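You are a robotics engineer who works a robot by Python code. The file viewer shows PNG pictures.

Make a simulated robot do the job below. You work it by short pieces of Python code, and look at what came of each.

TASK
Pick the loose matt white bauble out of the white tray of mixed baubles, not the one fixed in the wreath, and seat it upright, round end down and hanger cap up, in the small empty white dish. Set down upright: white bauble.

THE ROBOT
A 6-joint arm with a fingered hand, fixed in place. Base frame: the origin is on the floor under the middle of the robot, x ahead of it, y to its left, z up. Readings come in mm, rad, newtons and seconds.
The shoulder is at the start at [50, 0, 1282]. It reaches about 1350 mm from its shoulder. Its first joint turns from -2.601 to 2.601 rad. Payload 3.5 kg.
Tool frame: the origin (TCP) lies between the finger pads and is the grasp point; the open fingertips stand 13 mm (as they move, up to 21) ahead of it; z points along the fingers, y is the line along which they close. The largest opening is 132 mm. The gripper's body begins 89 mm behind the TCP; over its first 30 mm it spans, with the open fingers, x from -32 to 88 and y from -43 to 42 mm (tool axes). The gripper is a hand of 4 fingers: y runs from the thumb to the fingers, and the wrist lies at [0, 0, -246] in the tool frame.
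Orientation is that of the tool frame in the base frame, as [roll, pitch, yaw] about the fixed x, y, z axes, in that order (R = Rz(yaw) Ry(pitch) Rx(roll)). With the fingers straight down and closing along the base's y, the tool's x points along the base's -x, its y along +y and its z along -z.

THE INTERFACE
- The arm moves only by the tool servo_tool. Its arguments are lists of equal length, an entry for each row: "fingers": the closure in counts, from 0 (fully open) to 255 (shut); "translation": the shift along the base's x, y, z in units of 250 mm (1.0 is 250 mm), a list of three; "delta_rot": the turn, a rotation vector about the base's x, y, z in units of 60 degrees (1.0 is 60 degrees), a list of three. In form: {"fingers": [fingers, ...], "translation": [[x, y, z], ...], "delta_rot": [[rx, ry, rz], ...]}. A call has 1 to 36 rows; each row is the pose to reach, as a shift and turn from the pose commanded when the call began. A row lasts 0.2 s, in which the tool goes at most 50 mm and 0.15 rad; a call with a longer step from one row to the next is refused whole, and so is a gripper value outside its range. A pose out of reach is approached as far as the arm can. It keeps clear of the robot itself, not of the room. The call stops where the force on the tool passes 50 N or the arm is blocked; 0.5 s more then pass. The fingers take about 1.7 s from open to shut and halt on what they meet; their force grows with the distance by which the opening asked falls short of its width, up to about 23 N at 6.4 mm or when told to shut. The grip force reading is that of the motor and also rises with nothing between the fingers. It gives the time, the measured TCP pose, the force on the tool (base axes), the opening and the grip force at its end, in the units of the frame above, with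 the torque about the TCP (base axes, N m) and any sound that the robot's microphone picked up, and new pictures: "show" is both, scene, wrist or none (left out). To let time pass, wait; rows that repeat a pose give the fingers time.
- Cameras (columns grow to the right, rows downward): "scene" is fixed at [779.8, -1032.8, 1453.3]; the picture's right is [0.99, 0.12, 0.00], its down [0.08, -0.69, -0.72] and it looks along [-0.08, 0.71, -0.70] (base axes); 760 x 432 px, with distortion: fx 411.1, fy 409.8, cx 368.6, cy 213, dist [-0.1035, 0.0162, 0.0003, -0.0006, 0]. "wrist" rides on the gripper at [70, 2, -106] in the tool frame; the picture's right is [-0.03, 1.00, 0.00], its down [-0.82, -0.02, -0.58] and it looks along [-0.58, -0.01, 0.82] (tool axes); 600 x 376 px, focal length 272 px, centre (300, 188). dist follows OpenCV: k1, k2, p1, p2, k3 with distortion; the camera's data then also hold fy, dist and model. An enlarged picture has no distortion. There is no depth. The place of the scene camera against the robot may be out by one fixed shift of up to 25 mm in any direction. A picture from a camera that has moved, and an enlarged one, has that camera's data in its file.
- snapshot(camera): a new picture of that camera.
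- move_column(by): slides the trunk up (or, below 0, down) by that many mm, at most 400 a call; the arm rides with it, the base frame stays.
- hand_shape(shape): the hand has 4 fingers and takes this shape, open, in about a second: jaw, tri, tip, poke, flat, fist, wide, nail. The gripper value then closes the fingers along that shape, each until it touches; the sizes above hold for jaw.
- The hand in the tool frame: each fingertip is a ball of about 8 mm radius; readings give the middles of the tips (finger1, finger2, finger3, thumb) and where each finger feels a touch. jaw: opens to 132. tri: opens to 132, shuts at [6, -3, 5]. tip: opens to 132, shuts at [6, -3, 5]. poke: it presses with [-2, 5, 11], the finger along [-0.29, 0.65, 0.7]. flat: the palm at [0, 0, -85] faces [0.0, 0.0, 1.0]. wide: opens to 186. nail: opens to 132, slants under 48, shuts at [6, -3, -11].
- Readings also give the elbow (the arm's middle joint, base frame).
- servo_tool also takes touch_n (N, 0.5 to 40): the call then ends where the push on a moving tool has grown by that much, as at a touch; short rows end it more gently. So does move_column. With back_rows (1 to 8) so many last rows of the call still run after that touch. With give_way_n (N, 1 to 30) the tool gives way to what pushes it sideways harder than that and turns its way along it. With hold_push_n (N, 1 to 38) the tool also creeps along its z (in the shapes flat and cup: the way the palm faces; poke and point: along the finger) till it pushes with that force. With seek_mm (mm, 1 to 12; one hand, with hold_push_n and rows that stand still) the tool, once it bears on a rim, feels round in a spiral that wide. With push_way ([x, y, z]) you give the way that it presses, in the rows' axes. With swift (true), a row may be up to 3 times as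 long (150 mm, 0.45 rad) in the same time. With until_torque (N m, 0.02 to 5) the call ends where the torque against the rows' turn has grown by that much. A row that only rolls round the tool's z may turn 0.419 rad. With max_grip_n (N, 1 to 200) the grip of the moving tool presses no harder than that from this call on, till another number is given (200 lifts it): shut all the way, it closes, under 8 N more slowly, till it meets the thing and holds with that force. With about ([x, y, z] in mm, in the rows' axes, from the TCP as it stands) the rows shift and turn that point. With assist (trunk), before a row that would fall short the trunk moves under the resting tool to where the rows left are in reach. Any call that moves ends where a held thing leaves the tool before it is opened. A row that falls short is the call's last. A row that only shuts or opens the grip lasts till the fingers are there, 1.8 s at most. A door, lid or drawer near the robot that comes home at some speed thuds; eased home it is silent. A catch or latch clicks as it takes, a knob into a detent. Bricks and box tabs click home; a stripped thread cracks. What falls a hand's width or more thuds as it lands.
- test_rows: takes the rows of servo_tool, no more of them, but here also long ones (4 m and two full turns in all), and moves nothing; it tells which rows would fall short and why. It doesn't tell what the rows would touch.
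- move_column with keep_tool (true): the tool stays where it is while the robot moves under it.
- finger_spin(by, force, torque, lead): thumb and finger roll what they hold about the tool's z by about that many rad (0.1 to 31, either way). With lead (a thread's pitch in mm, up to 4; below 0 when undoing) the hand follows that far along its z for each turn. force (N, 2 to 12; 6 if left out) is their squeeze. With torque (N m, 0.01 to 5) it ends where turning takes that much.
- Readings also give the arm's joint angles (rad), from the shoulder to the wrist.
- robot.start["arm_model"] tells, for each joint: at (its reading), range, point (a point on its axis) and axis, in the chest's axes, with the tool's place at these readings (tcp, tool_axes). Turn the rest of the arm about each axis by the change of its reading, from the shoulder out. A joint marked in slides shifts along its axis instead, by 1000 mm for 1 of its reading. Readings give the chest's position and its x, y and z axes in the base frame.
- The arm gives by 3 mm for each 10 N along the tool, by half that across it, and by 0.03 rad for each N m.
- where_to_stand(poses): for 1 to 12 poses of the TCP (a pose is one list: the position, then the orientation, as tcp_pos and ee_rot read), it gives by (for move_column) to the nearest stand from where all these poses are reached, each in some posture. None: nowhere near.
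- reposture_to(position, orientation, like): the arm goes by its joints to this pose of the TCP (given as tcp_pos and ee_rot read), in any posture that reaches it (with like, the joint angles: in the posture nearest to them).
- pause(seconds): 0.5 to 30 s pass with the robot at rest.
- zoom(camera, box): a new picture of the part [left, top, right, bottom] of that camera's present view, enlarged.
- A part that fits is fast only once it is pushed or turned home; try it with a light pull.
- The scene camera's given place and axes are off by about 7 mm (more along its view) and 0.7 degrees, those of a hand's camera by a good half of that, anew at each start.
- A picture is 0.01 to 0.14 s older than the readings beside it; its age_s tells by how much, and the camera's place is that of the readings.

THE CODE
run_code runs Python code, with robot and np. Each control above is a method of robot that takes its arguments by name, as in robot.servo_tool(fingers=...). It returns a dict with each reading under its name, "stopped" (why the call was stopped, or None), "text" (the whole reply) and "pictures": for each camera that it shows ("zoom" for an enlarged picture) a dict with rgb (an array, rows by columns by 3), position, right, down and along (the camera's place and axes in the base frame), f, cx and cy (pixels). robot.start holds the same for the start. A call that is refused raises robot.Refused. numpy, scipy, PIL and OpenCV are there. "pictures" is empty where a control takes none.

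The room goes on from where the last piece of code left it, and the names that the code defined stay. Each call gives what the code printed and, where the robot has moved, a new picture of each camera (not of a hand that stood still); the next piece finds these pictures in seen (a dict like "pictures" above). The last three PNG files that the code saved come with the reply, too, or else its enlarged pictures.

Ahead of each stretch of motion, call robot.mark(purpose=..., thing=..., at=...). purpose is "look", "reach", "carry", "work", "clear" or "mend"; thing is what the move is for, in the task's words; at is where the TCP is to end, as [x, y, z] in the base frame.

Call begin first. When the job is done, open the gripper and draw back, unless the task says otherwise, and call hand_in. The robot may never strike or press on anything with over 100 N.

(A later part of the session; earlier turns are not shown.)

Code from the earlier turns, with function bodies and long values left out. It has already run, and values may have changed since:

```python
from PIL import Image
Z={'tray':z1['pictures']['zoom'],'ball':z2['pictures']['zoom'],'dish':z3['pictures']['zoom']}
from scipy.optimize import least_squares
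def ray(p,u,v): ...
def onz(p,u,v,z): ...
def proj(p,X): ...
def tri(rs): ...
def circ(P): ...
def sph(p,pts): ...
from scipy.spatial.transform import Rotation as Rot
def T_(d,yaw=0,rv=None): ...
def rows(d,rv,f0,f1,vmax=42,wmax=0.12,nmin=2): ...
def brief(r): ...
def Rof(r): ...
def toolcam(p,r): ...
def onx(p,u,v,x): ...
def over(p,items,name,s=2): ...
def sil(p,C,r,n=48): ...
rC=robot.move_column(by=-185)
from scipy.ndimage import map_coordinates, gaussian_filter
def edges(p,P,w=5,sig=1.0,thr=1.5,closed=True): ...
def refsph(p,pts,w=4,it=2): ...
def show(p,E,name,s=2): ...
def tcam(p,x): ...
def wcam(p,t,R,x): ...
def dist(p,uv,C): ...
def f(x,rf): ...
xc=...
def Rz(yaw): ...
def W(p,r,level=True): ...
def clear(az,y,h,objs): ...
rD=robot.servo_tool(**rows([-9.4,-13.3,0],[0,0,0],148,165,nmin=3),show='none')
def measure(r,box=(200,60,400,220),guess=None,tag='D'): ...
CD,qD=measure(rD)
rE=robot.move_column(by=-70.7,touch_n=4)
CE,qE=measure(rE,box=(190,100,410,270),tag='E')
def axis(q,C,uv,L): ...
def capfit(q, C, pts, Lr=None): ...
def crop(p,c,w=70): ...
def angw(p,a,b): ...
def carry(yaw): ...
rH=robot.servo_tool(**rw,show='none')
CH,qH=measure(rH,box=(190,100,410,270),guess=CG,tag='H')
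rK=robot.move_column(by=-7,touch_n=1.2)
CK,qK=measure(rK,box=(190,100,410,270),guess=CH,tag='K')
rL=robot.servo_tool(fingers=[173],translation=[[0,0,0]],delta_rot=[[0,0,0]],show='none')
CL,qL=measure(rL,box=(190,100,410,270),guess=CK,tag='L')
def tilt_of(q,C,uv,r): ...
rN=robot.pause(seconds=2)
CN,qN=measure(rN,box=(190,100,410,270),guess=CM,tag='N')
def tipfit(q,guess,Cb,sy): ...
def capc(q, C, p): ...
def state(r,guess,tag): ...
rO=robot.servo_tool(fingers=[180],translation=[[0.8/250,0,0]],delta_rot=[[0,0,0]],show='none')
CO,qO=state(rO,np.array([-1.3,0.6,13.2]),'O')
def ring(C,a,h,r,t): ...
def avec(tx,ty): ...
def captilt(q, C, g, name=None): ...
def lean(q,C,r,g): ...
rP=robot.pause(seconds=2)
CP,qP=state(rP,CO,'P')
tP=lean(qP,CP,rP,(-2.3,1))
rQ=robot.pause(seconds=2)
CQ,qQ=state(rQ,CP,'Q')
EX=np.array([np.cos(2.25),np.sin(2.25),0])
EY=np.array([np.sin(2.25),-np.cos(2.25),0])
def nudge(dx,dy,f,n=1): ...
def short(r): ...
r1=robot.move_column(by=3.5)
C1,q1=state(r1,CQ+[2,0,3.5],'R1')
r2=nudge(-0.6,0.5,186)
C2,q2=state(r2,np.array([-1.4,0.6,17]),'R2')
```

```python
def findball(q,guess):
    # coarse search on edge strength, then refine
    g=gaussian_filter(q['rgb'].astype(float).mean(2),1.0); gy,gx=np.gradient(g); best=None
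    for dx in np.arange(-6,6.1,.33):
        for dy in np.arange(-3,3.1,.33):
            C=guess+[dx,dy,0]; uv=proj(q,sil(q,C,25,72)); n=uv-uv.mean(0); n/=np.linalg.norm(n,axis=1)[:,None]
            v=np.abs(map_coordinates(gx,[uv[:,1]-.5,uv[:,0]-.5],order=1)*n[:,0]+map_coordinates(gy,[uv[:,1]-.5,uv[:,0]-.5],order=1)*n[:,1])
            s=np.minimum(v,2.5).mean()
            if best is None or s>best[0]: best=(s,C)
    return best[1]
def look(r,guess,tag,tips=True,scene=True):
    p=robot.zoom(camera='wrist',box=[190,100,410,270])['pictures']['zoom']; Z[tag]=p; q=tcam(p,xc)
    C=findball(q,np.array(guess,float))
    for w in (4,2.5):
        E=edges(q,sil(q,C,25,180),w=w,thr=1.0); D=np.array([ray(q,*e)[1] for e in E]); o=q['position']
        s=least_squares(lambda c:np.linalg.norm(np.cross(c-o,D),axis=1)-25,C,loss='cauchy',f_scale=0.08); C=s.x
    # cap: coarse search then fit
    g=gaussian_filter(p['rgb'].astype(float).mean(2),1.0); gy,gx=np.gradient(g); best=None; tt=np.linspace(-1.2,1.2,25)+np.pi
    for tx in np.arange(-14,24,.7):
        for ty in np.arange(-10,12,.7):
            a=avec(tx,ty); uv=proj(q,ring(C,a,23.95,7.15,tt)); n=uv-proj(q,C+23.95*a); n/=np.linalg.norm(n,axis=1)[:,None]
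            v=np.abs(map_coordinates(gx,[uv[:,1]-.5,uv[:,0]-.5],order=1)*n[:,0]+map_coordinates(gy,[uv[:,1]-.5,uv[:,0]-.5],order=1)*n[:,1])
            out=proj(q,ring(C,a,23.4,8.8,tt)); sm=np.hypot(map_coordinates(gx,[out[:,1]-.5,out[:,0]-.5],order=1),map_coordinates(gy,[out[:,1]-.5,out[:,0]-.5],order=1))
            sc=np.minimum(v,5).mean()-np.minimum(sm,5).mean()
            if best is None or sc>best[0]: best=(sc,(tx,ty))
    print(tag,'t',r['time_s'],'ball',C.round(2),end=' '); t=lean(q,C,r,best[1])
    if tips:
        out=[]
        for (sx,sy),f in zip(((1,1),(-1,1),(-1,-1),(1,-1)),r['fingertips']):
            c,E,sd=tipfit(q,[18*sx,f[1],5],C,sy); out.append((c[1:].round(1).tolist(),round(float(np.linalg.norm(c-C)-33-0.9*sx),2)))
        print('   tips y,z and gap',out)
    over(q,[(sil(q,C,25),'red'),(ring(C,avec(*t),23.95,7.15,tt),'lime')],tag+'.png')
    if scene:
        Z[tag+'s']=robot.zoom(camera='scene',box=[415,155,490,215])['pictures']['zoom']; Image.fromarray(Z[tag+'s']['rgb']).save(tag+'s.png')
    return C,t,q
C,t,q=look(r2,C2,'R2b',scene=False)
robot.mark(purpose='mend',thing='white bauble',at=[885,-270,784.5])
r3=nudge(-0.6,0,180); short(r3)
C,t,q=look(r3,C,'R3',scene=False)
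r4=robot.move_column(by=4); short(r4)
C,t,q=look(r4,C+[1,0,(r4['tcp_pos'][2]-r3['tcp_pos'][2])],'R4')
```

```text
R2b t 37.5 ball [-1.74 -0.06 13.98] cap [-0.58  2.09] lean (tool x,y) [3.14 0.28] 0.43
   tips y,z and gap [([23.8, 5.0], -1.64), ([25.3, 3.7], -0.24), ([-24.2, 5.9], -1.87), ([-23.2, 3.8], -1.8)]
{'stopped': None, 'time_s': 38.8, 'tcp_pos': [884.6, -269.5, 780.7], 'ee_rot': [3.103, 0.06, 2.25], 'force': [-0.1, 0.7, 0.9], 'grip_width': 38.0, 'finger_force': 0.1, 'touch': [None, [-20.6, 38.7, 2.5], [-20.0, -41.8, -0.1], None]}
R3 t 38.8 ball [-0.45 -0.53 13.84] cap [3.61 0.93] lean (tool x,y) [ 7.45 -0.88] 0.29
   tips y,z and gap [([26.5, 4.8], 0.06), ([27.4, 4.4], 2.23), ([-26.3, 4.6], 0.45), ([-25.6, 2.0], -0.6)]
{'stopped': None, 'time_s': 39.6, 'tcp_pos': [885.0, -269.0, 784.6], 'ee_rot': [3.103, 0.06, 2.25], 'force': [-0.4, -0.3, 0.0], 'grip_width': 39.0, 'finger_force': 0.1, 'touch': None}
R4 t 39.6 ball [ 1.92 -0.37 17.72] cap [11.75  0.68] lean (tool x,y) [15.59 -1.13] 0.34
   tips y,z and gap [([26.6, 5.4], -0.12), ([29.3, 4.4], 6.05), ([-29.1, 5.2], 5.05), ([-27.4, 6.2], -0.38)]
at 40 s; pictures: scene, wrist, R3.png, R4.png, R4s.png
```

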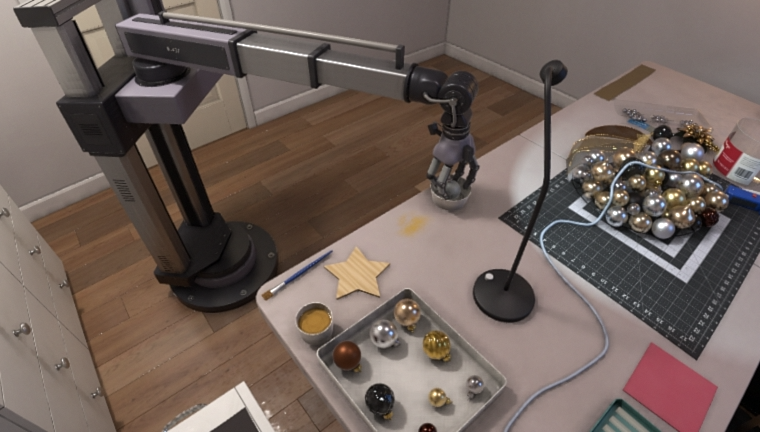

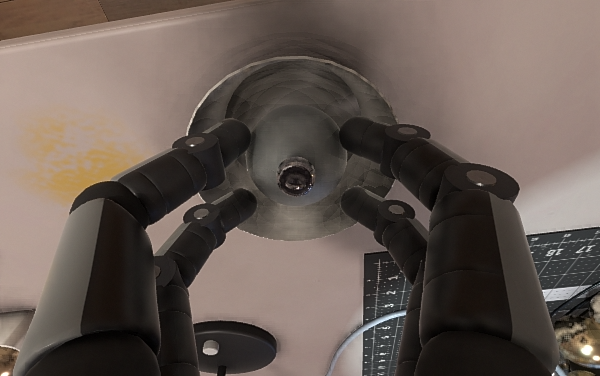

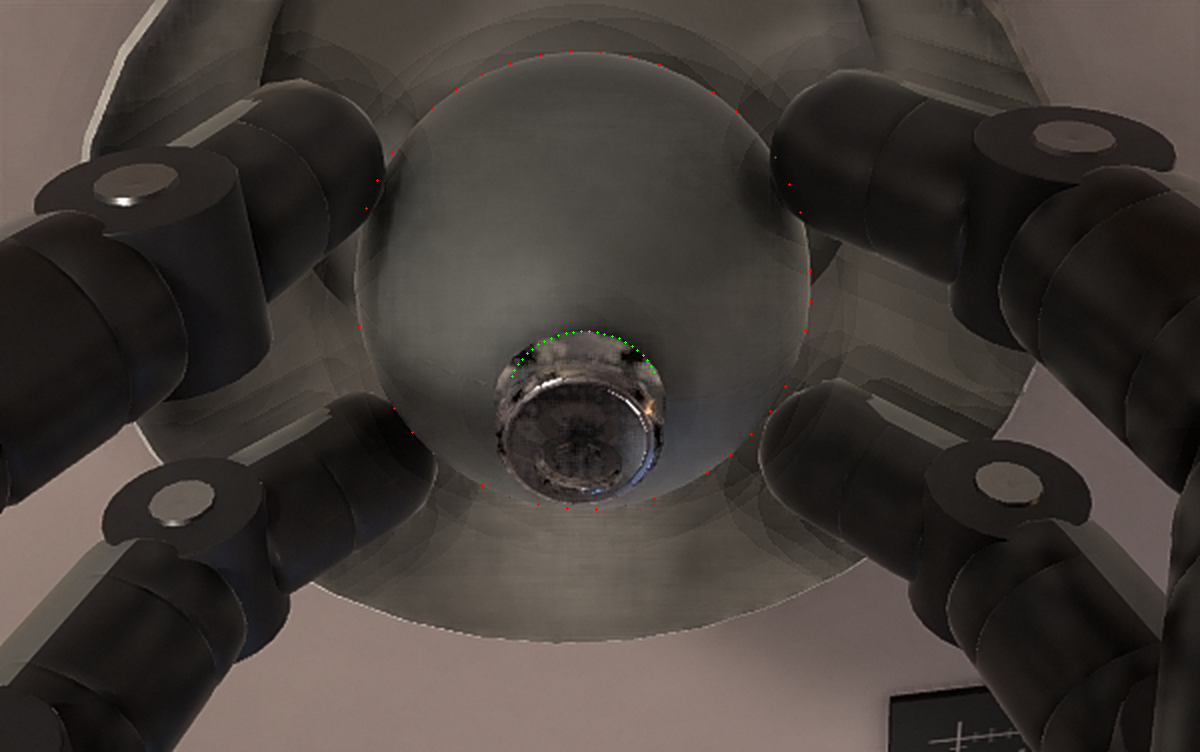

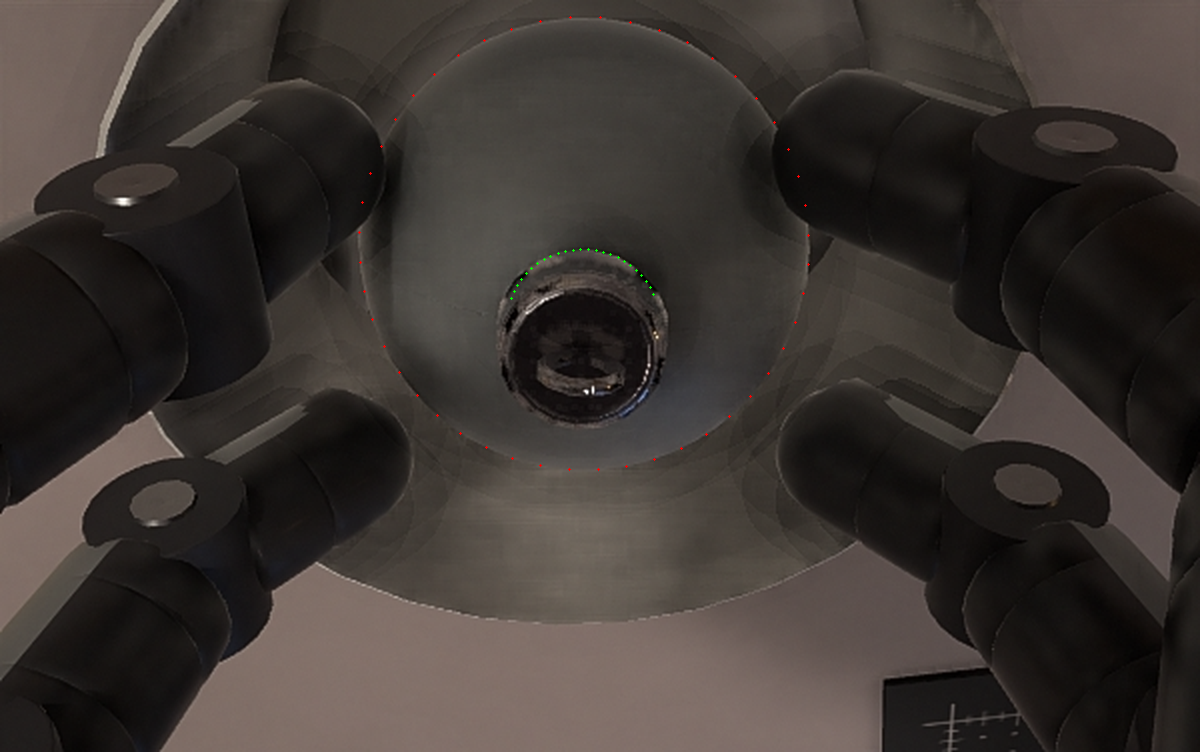

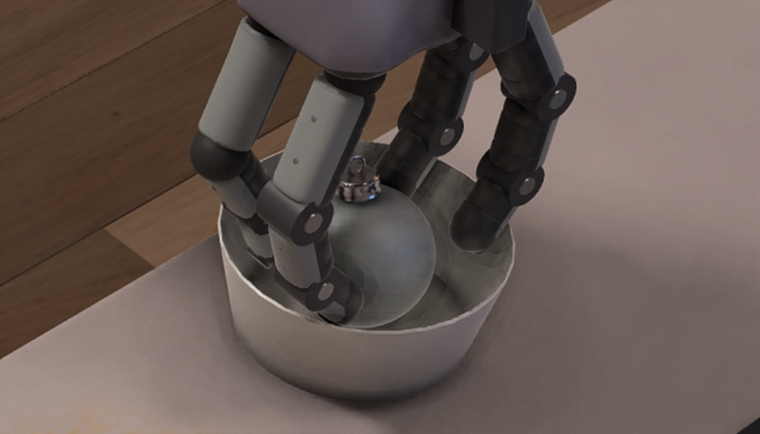

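```python
def fitball(q,C):
    for w in (4,2.5):
        E=edges(q,sil(q,C,25,180),w=w,thr=1.0); D=np.array([ray(q,*e)[1] for e in E]); o=q['position']
        s=least_squares(lambda c:np.linalg.norm(np.cross(c-o,D),axis=1)-25,C,loss='cauchy',f_scale=0.08); C=s.x
    return C
def arcres(q,C,a,h,r,E):
    o=q['position']; D=np.array([ray(q,*e)[1] for e in E]); P=o+D*(((C+h*a-o)@a)/(D@a))[:,None]
    return np.linalg.norm(P-C-h*a,axis=1)-r
def arcE(q,C,a,h,r,w=3):
    tt=np.linspace(0,2*np.pi,160,endpoint=False); P=ring(C,a,h,r,tt); E=edges(q,P,w=w,sig=0.8,thr=2.0); u0=proj(q,C+h*a)[0]
    return E[E[:,1]<u0[1]+1]
cal=[]
for nm,q,C,r in (('C',tcam(Z['Cball'],xc),np.array([-4.4,-15.7,83.5]),rC),('D',qD,CD,rD),('E',qE,CE,rE)):
    C=fitball(q,C); a=avec(0.06,-0.15); E=arcE(q,C,a,25.3,7.6); cal.append((q,C,a,E))
    s=least_squares(lambda v:arcres(q,C,avec(0.06,v[2]),v[0],v[1],E),[25.3,7.6,0],loss='cauchy',f_scale=0.1); print(nm,C.round(2),s.x.round(2),np.median(np.abs(s.fun)).round(3))
    show(q,E,'c'+nm+'.png')
s=least_squares(lambda v:np.concatenate([arcres(q,C,a,v[0],v[1],E) for q,C,a,E in cal]),[25.3,7.6],loss='cauchy',f_scale=0.1); H1,R1_=s.x; print(s.x)
def captilt(q,C,g,name=None):
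    g=np.array(g,float)
    for w in (5,3):
        E=arcE(q,C,avec(*g),H1,R1_,w); s=least_squares(lambda v:arcres(q,C,avec(*v),H1,R1_,E),g,loss='cauchy',f_scale=0.1); g=s.x
    return g,np.median(np.abs(s.fun)),None
def lean(q,C,r,g):
    t,m,_=captilt(q,C,g); up=np.degrees(np.arcsin((Rof(r).T@[0,0,1])[:2])); l=t-up; print('cap',t.round(2),'lean (tool x,y)',l.round(2),round(m,2)); return t
for nm,C,g,r in (('D',CD,(0,0),rD),('E',CE,(0,0),rE),('H',CH,(-3.5,2),rH),('K',CK,(-3.4,2.3),rK),('L',CL,(2.4,0),rL),('N',CN,(4.4,0.5),rN),('O',CO,(-2.3,1.5),rO),('P',CP,(-1.5,1.2),rP),('Q',CQ,(1.5,0),rQ),('R2',C2,(-0.5,2),r2),('R3',[-.45,-.5,13.8],(3.5,1),r3),('R4',[1.9,-.4,17.7],(11,0.7),r4)):
    q=tcam(Z[nm],xc); C=fitball(q,np.array(C)); print(nm,C.round(2),end=' '); lean(q,C,r,g)
```

```text
C [ -4.42 -15.65  83.44] [25.97  8.04 -0.5 ] 0.029
D [-0.14 -0.13 84.26] [26.19  8.07 -0.32] 0.031
E [-0.39 -0.49 13.82] [25.92  8.02 -0.31] 0.032
[25.96086196  8.02250734]
D [-0.14 -0.13 84.26] cap [ 0.01 -0.32] lean (tool x,y) [-0.04 -0.23] 0.01
E [-0.39 -0.49 13.82] cap [ 0.11 -0.32] lean (tool x,y) [ 0.06 -0.12] 0.04
H [-1.88  0.9  13.78] cap [-2.99  2.14] lean (tool x,y) [ 0.39 -0.01] 0.05
K [-1.72  1.12 13.1 ] cap [-2.75  2.13] lean (tool x,y) [ 0.69 -0.02] 0.04
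L [ 0.29  0.51 13.1 ] cap [ 2.26 -0.19] lean (tool x,y) [ 5.7  -2.34] 0.05
N [ 1.03  0.71 13.41] cap [4.13 0.35] lean (tool x,y) [ 7.57 -1.86] 0.04
O [-1.41  0.84 13.7 ] cap [-1.47  1.55] lean (tool x,y) [ 1.97 -0.6 ] 0.04
P [-1.38  0.29 13.79] cap [-0.67  2.05] lean (tool x,y) [ 2.77 -0.1 ] 0.05
Q [-0.42 -0.23 13.94] cap [1.66 0.84] lean (tool x,y) [ 5.21 -1.25] 0.05
R2 [-1.75 -0.06 14.  ] cap [0.35 1.05] lean (tool x,y) [ 3.67 -1.16] 0.04
R3 [-0.45 -0.52 13.84] cap [4.01 0.06] lean (tool x,y) [ 7.44 -2.15] 0.04
R4 [ 1.92 -0.37 17.72] cap [11.02  0.49] lean (tool x,y) [14.46 -1.72] 0.04
at 40 s; pictures: cC.png, cD.png, cE.png
```

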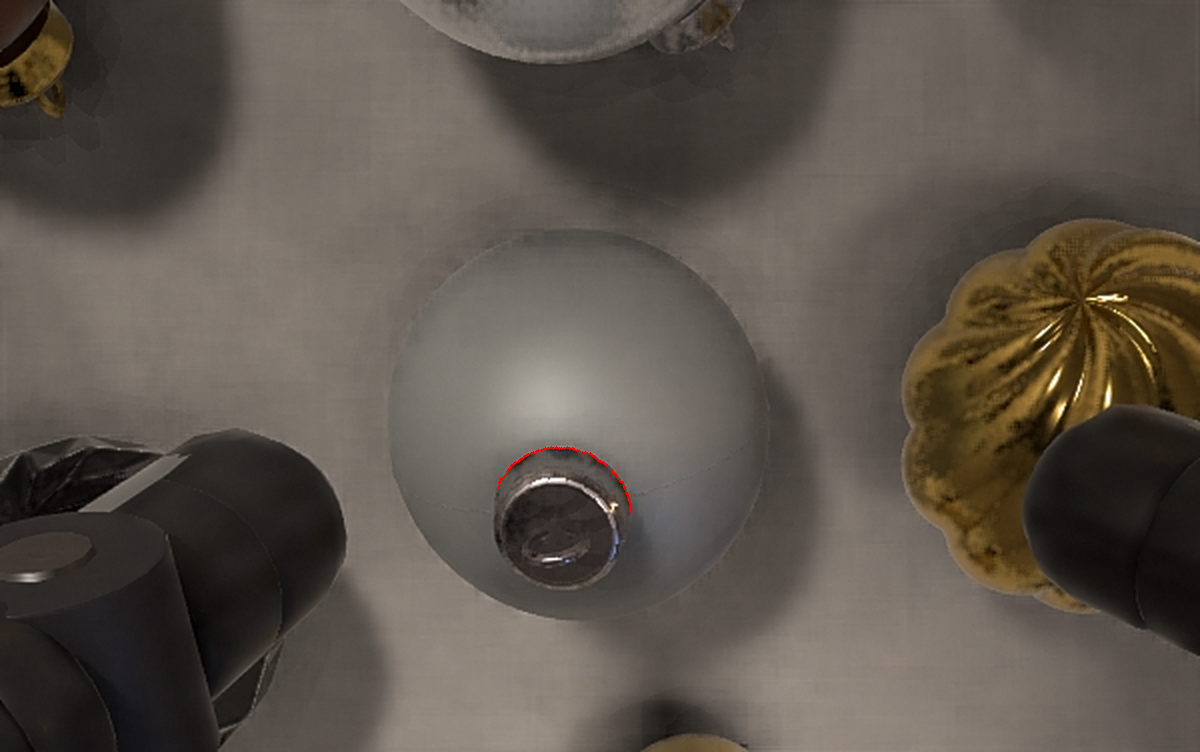

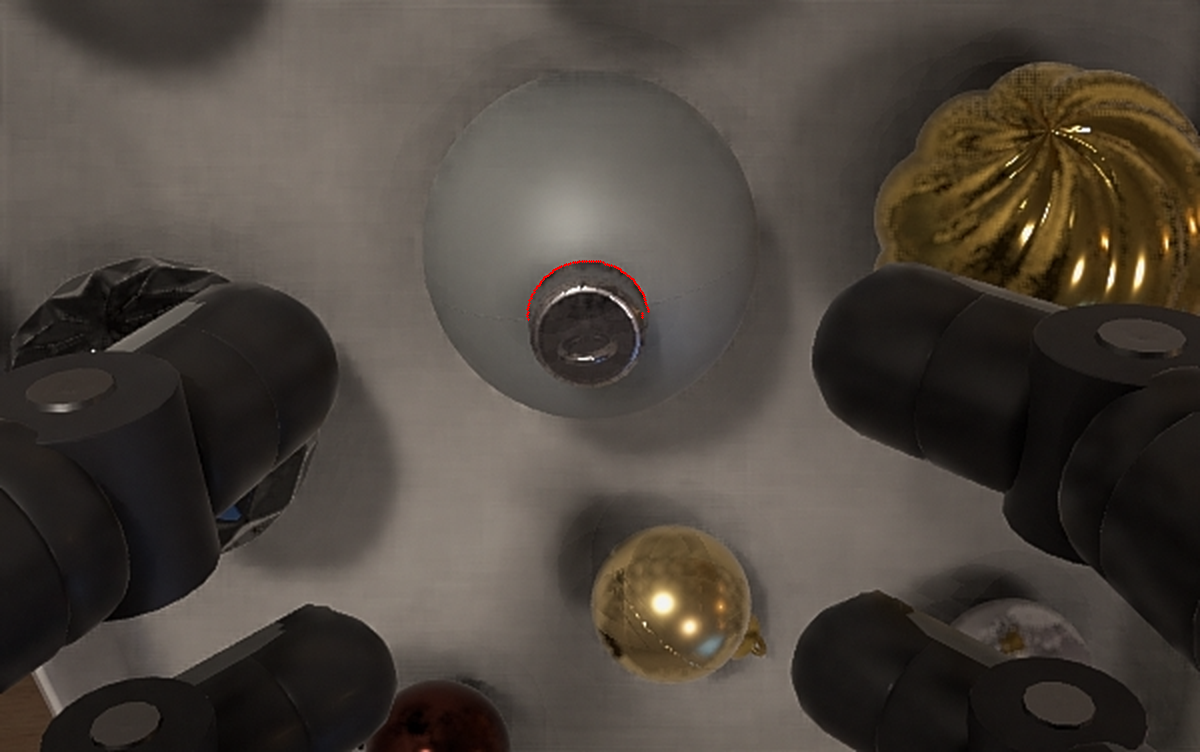

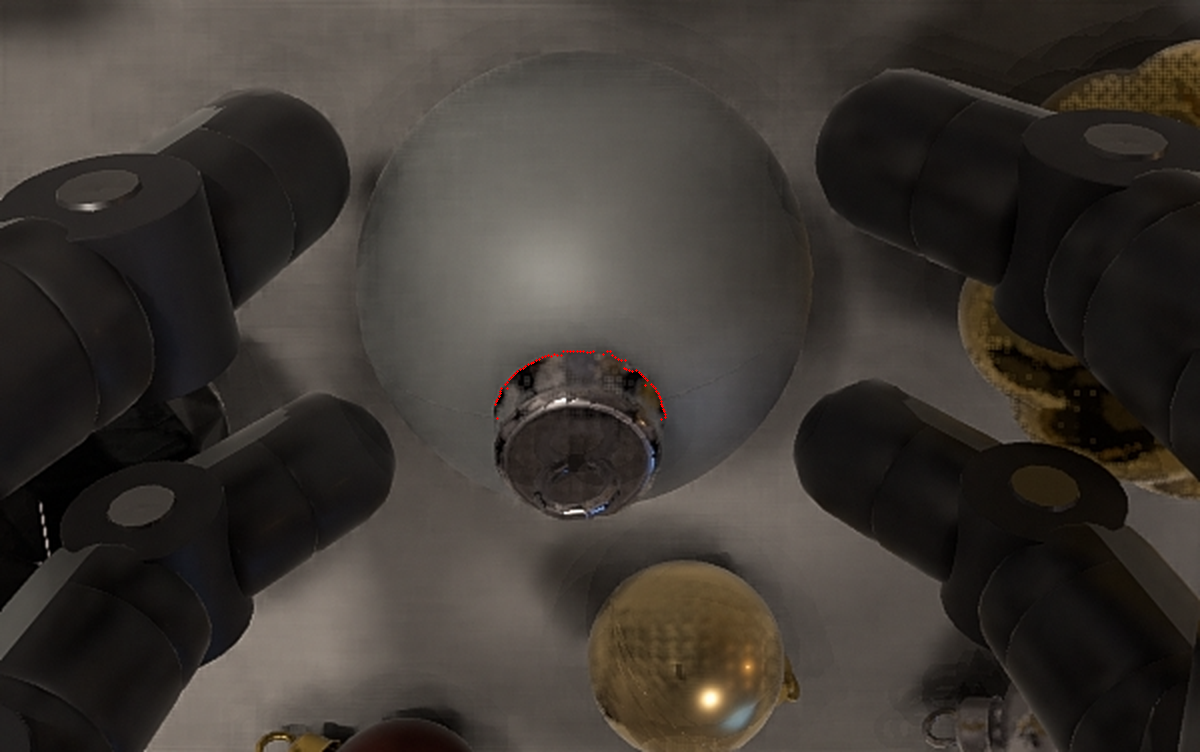

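```python
def look(r,guess,tag,tips=True,scene=False):
    p=robot.zoom(camera='wrist',box=[190,100,410,270])['pictures']['zoom']; Z[tag]=p; q=tcam(p,xc)
    C=fitball(q,findball(q,np.array(guess,float)))
    g=gaussian_filter(p['rgb'].astype(float).mean(2),1.0); gy,gx=np.gradient(g); best=None; tt=np.linspace(-1.4,1.4,29)+np.pi
    for tx in np.arange(-16,24,.6):
        for ty in np.arange(-10,12,.6):
            a=avec(tx,ty); uv=proj(q,ring(C,a,H1,R1_,tt)); n=uv-proj(q,C+H1*a); n/=np.linalg.norm(n,axis=1)[:,None]
            v=np.abs(map_coordinates(gx,[uv[:,1]-.5,uv[:,0]-.5],order=1)*n[:,0]+map_coordinates(gy,[uv[:,1]-.5,uv[:,0]-.5],order=1)*n[:,1])
            out=uv+n*5; sm=np.hypot(map_coordinates(gx,[out[:,1]-.5,out[:,0]-.5],order=1),map_coordinates(gy,[out[:,1]-.5,out[:,0]-.5],order=1))
            sc=np.minimum(v,5).mean()-np.minimum(sm,5).mean()
            if best is None or sc>best[0]: best=(sc,(tx,ty))
    print(tag,'t',r['time_s'],'ball',C.round(2),end=' '); t=lean(q,C,r,best[1])
    if tips:
        out=[]
        for (sx,sy),f in zip(((1,1),(-1,1),(-1,-1),(1,-1)),r['fingertips']):
            c,E,sd=tipfit(q,[18*sx,f[1],5],C,sy); out.append((c[1:].round(1).tolist(),round(float(np.linalg.norm(c-C)-33-0.9*sx),2)))
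        print('   tips y,z and gap',out)
    over(q,[(sil(q,C,25),'red'),(ring(C,avec(*t),H1,R1_,tt),'lime')],tag+'.png')
    if scene:
        Z[tag+'s']=robot.zoom(camera='scene',box=[415,155,490,215])['pictures']['zoom']; Image.fromarray(Z[tag+'s']['rgb']).save(tag+'s.png')
    return C,t,q
robot.mark(purpose='mend',thing='white bauble',at=[887,-271,784.5])
r5=nudge(-2.7,0.5,186); short(r5)
C,t,q=look(r5,[-1.5,0,17.7],'R5')
r6=robot.pause(seconds=2); short(r6)
C,t,q=look(r6,C,'R6',scene=True)
```

```text
{'stopped': None, 'time_s': 40.3, 'tcp_pos': [887.2, -270.3, 784.7], 'ee_rot': [3.104, 0.057, 2.251], 'force': [0.1, 0.7, 0.5], 'grip_width': 36.2, 'finger_force': 3.1, 'touch': [[14.4, 18.9, 7.2], None, None, [15.4, -20.7, 6.6]]}
R5 t 40.3 ball [ 0.78 -0.18 17.71] cap [5.48 1.77] lean (tool x,y) [ 8.74 -0.38] 0.05
   tips y,z and gap [([25.2, 5.0], -0.74), ([25.6, 3.8], 2.68), ([-24.3, 4.5], 1.22), ([-24.6, 2.4], -0.29)]
{'stopped': None, 'time_s': 42.3, 'tcp_pos': [887.2, -270.3, 784.7], 'ee_rot': [3.104, 0.057, 2.251], 'force': [0.6, 0.3, -0.1], 'grip_width': 34.4, 'finger_force': 0.7, 'touch': [[14.4, 19.2, 8.2], None, None, [14.4, -19.2, 5.8]]}
R6 t 42.3 ball [-0.54  0.17 17.85] cap [6.52 2.64] lean (tool x,y) [9.79 0.49] 0.05
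   tips y,z and gap [([24.8, 5.7], -0.74), ([25.7, 4.6], 1.53), ([-24.3, 4.3], 0.82), ([-24.5, 4.4], -0.2)]
at 42 s; pictures: scene, wrist, R5.png, R6.png, R6s.png
```

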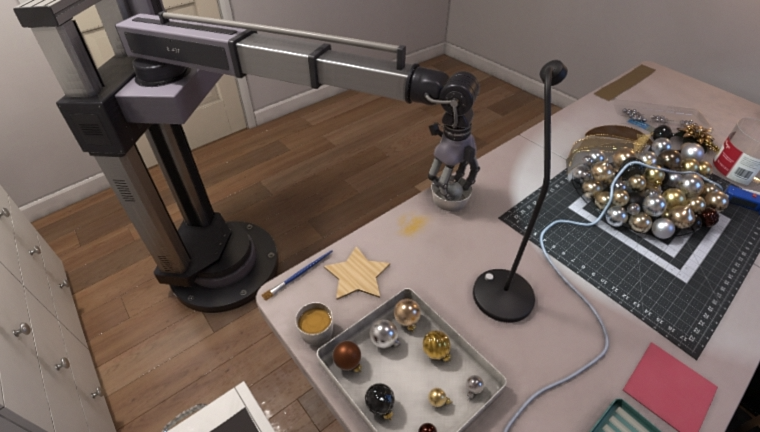

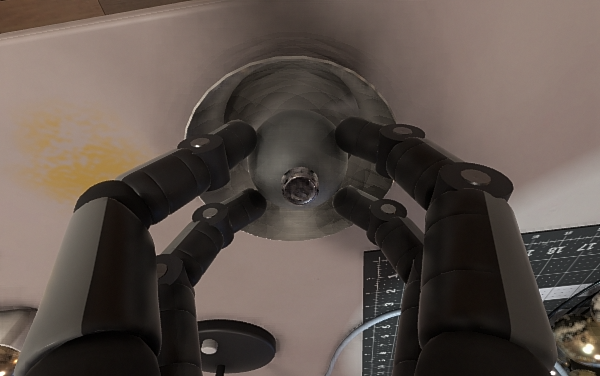

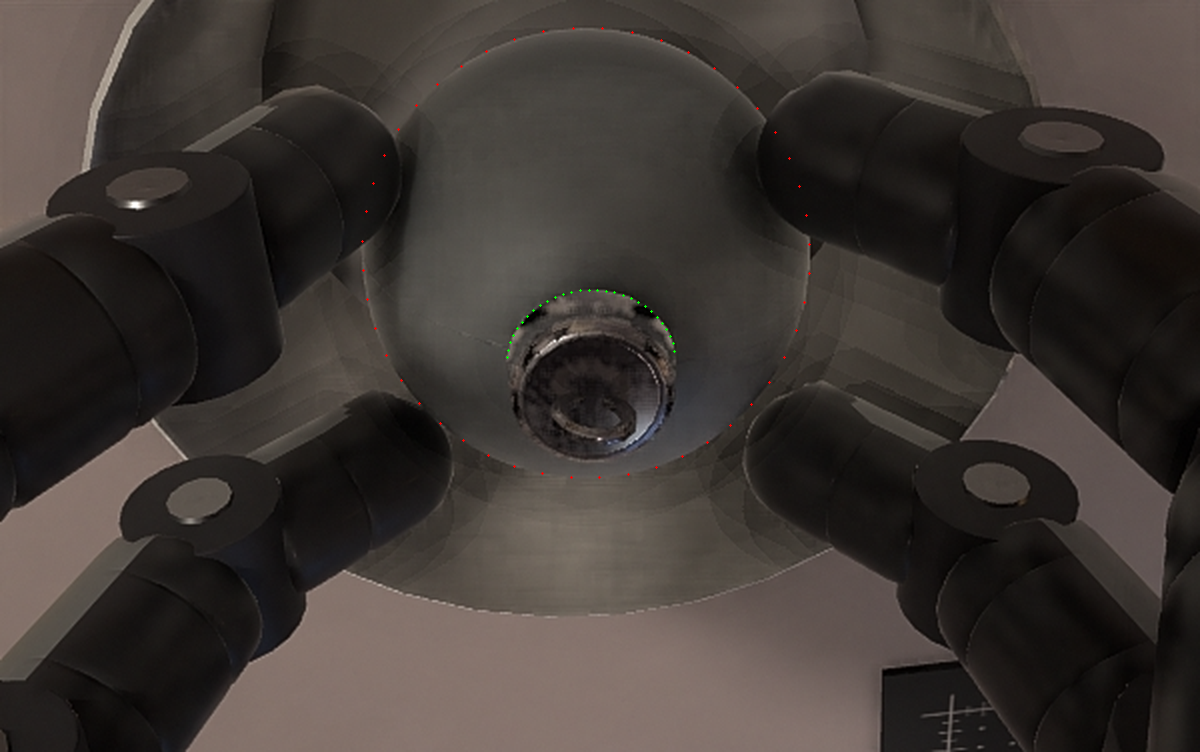

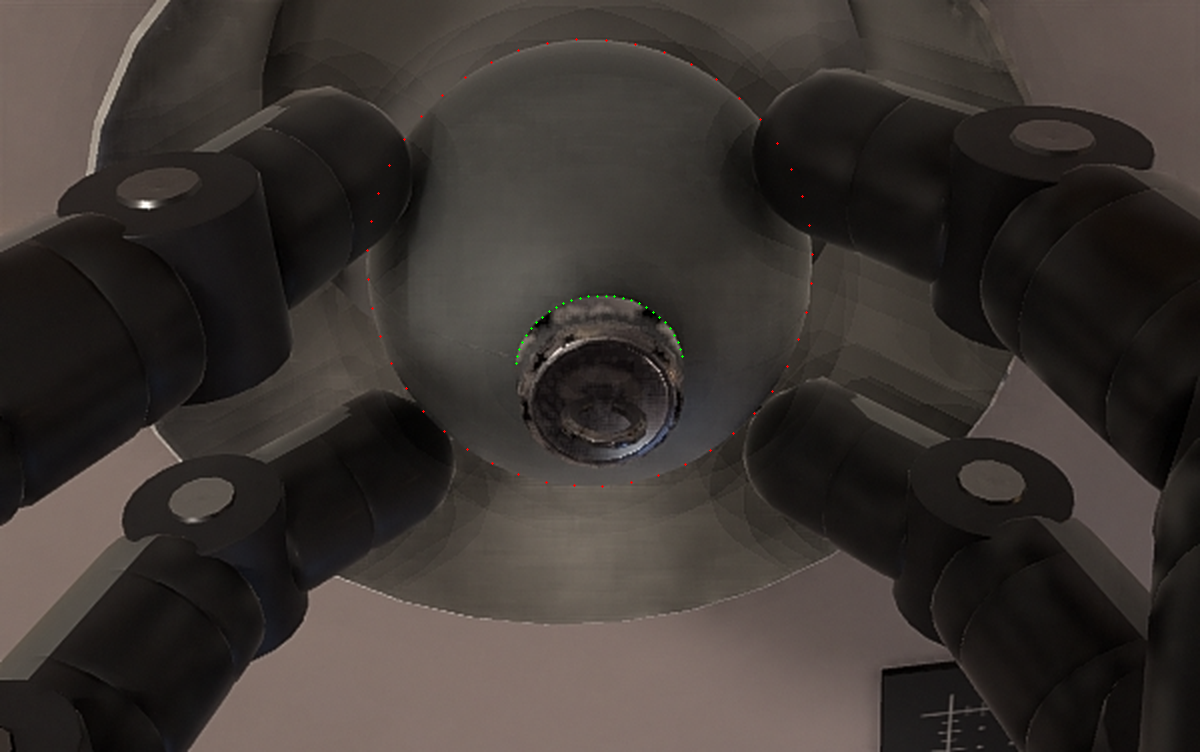

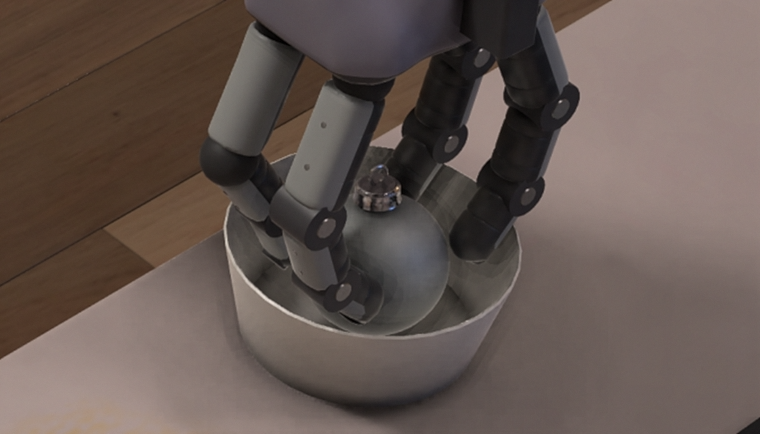

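```python
robot.mark(purpose='mend',thing='white bauble',at=[887,-270.5,788.5])
r7=robot.servo_tool(fingers=[255],translation=[[0,0,0]],delta_rot=[[0,0,0]],max_grip_n=3.5,show='none'); short(r7)
C,t,q=look(r7,[-1.5,0.3,17.8],'R7')
r8=robot.move_column(by=4); short(r8)
C,t,q=look(r8,C,'R8',scene=True)
Z['R8d']=robot.zoom(camera='wrist',box=[160,40,440,270])['pictures']['zoom']; show(Z['R8d'],[],'R8d.png')
```

```text
{'stopped': None, 'time_s': 43.0, 'tcp_pos': [887.2, -270.3, 784.7], 'ee_rot': [3.104, 0.057, 2.251], 'force': [-0.5, 0.8, 0.4], 'grip_width': 32.5, 'finger_force': 3.1, 'touch': [[15.4, 18.6, 6.0], [-13.8, 18.0, 7.7], [-14.9, -18.0, 6.8], [14.8, -17.7, 7.1]]}
R7 t 43.0 ball [-1.03  0.02 17.91] cap [6.83 2.28] lean (tool x,y) [10.1   0.13] 0.05
   tips y,z and gap [([22.9, 5.4], -1.61), ([23.4, 4.3], -0.14), ([-23.6, 2.7], 0.71), ([-22.1, 1.6], -0.47)]
{'stopped': None, 'time_s': 43.7, 'tcp_pos': [887.5, -271.5, 788.6], 'ee_rot': [3.104, 0.057, 2.251], 'force': [0.4, -1.2, -0.4], 'grip_width': 31.2, 'finger_force': 3.1, 'touch': [[14.3, 17.9, 6.7], [-15.2, 17.7, 7.2], [-14.7, -17.7, 6.5], [14.5, -18.2, 8.3]]}
R8 t 43.7 ball [-1.2   0.15 18.25] cap [7.92 2.07] lean (tool x,y) [11.18 -0.08] 0.05
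   tips y,z and gap [([22.8, 5.4], -1.52), ([23.4, 4.6], -0.34), ([-23.4, 2.9], 0.68), ([-23.0, 4.6], -0.86)]
at 44 s; pictures: scene, wrist, R8.png, R8s.png, R8d.png
```

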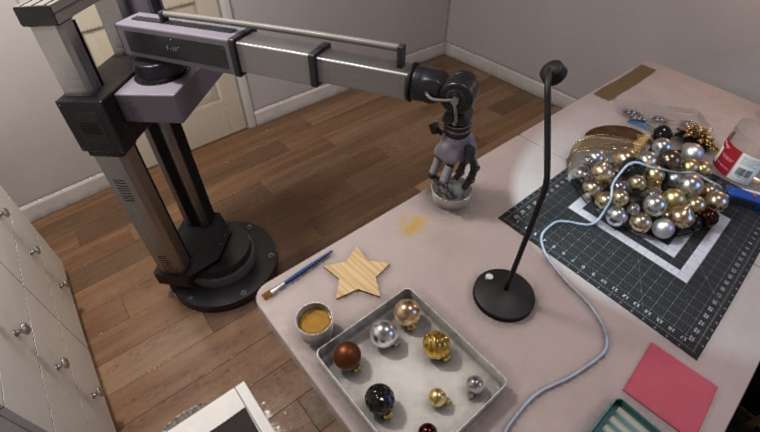

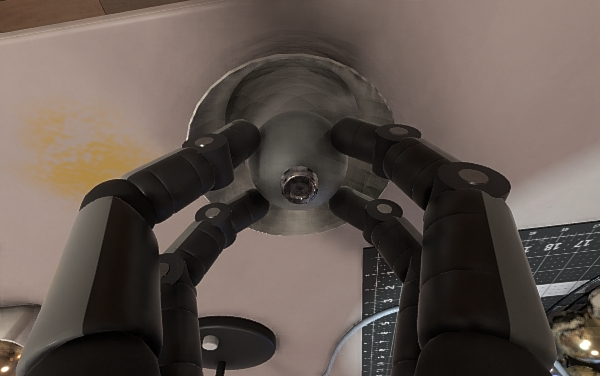

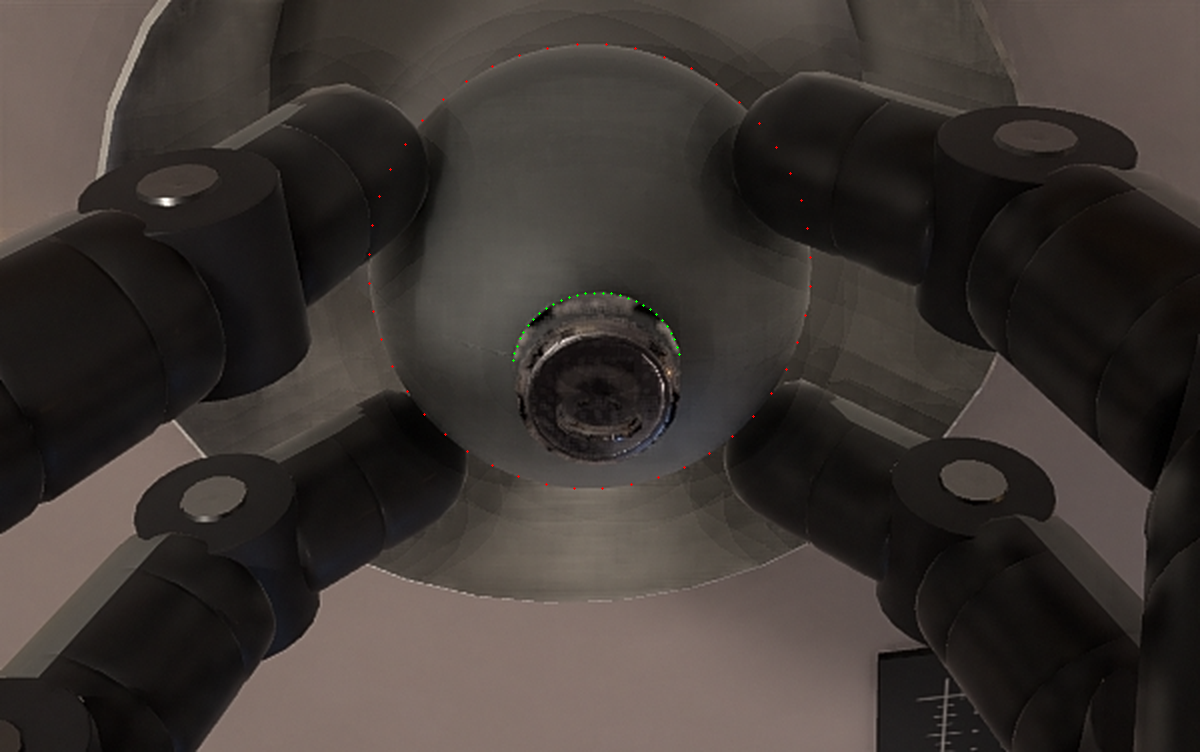

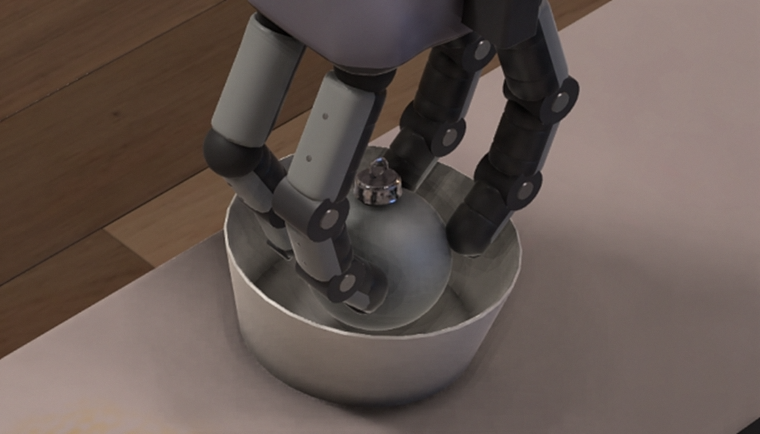

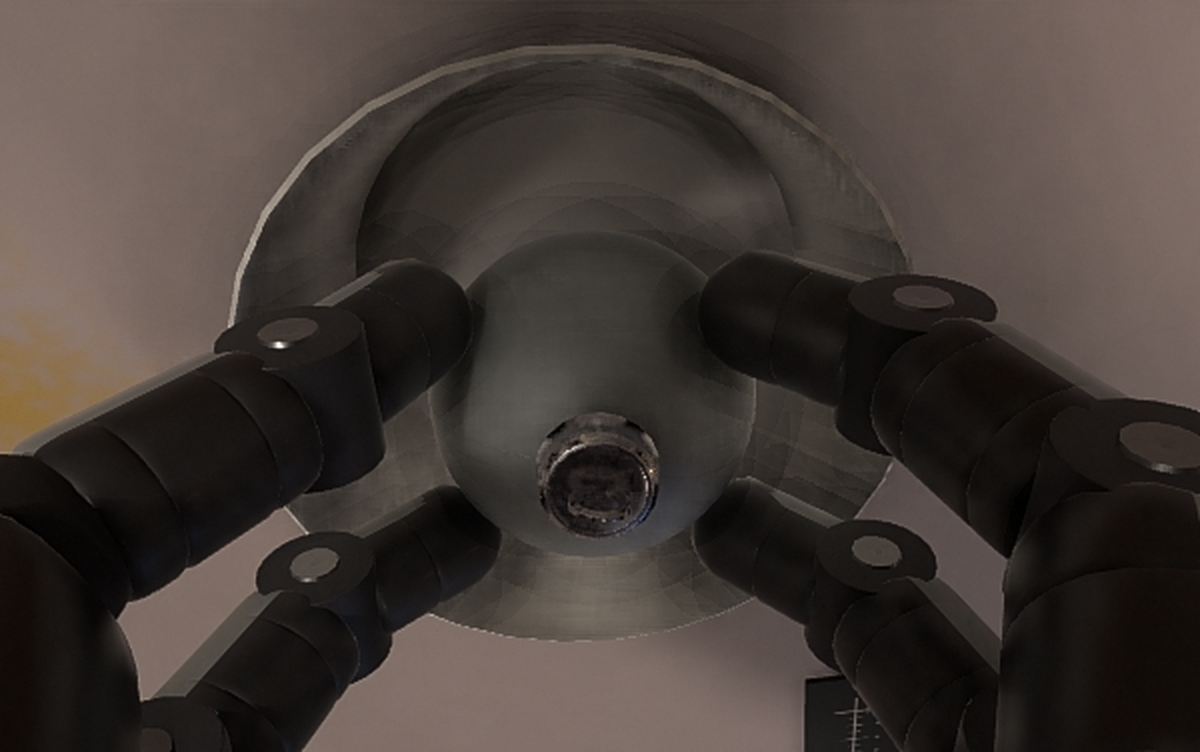

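```python
def dishfit(p,r,zrim=777.3,g=None):
    pw=W(p,r,level=False); tt=np.linspace(0,2*np.pi,180,endpoint=False); best=None
    gg=gaussian_filter(p['rgb'].astype(float).mean(2),1.0); gy,gx=np.gradient(gg); g=np.array(g)
    circle=lambda c,z,R=50.1: np.c_[c[0]+R*np.cos(tt),c[1]+R*np.sin(tt),0*tt+z]
    for dx in np.arange(-6,6.1,.4):
        for dy in np.arange(-6,6.1,.4):
            uv=proj(pw,circle(g+[dx,dy],zrim)); n=uv-uv.mean(0); n/=np.linalg.norm(n,axis=1)[:,None]
            v=np.abs(map_coordinates(gx,[uv[:,1]-.5,uv[:,0]-.5],order=1)*n[:,0]+map_coordinates(gy,[uv[:,1]-.5,uv[:,0]-.5],order=1)*n[:,1])
            s=np.minimum(v,4).mean()
            if best is None or s>best[0]: best=(s,g+[dx,dy])
    over(pw,[(circle(best[1],zrim),'red')],'dish.png'); return best[1]
rim8=np.array([(230,325),(236,275),(262,213),(306,153),(368,103),(443,66),(525,46),(610,45),(695,60),(770,93),(835,140),(885,205),(912,270),(892,462),(866,510),(755,597),(670,630),(570,641),(480,629),(430,613),(286,508)])/2
p8=W(Z['R8d'],r8,level=False)
for z in (776,777,778): print(z,circ([onz(p8,*u,z) for u in rim8]))
DC=circ([onz(p8,*u,777.2) for u in rim8])[0]
R8=Rof(r8); Cw=np.array(r8['tcp_pos'])+R8@C; print('ball',Cw,'offset in tool dirs',(Cw[:2]-DC)@EX[:2],(Cw[:2]-DC)@EY[:2])
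def righting(r,C,t,target_xy,want=(0,0),n=None):
    R=Rof(r); aW=R@avec(*t); goal=np.array([0,0,1.])+np.radians(want[0])*EX+np.radians(want[1])*EY; goal/=np.linalg.norm(goal)
    ax=np.cross(aW,goal); rv=ax/np.linalg.norm(ax)*np.arcsin(np.linalg.norm(ax)); R1=Rot.from_rotvec(rv).as_matrix()@R
    tcp=np.array(r['tcp_pos']); Cw=tcp+R@C; shift=np.r_[np.array(target_xy)-Cw[:2],0]
    n=n or max(2,int(np.ceil(np.linalg.norm(rv)/0.035))); s=np.arange(1,n+1)/n; s=s*s*(3-2*s); tr=[];dr=[]
    for k in s:
        Rk=Rot.from_rotvec(rv*k).as_matrix()@R; d=Cw+shift*k-Rk@C-tcp; d[2]=246.4*(Rk[2,2]-R[2,2])
        tr.append(list(d/250)); dr.append(list(rv*k/(np.pi/3)))
    print('turn',np.degrees(rv).round(2),'tcp shift',(np.array(tr[-1])*250).round(2),'ball dz',round((tcp+np.array(tr[-1])*250+R1@C-Cw)[2],2))
    return dict(fingers=[255]*n,translation=tr,delta_rot=dr)
rw=righting(r8,C,t,DC+4.5*EX[:2]+1.5*EY[:2]); tst=robot.test_rows(**rw)['text']; print(tst)
if tst.startswith('every'):
    robot.mark(purpose='mend',thing='white bauble',at=list(np.array(r8['tcp_pos'])+np.array(rw['translation'][-1])*250))
    r9=robot.servo_tool(**rw,show='none'); short(r9)
    C,t,q=look(r9,C,'R9',scene=True)
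    Z['R9d']=robot.zoom(camera='wrist',box=[160,40,440,300])['pictures']['zoom']; show(Z['R9d'],[],'R9d.png')
```

```text
776 (array([ 887.62850972, -273.30987603]), np.float64(50.771003896833555), np.float64(0.21706727336359882))
777 (array([ 887.20997989, -272.78700582]), np.float64(50.315226724536736), np.float64(0.2151186353525823))
778 (array([ 886.79145006, -272.26413562]), np.float64(49.85944955224354), np.float64(0.21316999734157774))
ball [ 889.55939712 -272.71555444  770.46249007] offset in tool dirs -1.5541956581840115 1.8723411616493746
turn [ 8.65  7.08 -0.  ] tcp shift [-1.84  1.72  1.94] ball dz 1.85
every row is in reach
fingertips at the last pose, as now bent (base frame): [[893.0, -241.0, 788.0], [915.0, -268.0, 783.0], [879.0, -297.0, 782.0], [857.0, -269.0, 787.0]]
{'stopped': None, 'time_s': 45.1, 'tcp_pos': [886.7, -269.4, 789.6], 'ee_rot': [3.108, -0.129, 2.249], 'force': [0.1, -0.2, -0.3], 'grip_width': 31.1, 'finger_force': 3.4, 'touch': [[15.6, 18.5, 7.6], [-15.0, 18.4, 7.0], [-16.0, -17.9, 7.0], [15.2, -17.1, 8.1]]}
R9 t 45.1 ball [-1.21  0.15 18.26] cap [8.05 2.02] lean (tool x,y) [0.66 0.11] 0.05
   tips y,z and gap [([22.8, 5.2], -1.47), ([23.5, 4.1], -0.05), ([-23.5, 3.0], 0.65), ([-23.0, 5.3], -1.17)]
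at 45 s; pictures: scene, wrist, R9.png, R9s.png, R9d.png
```

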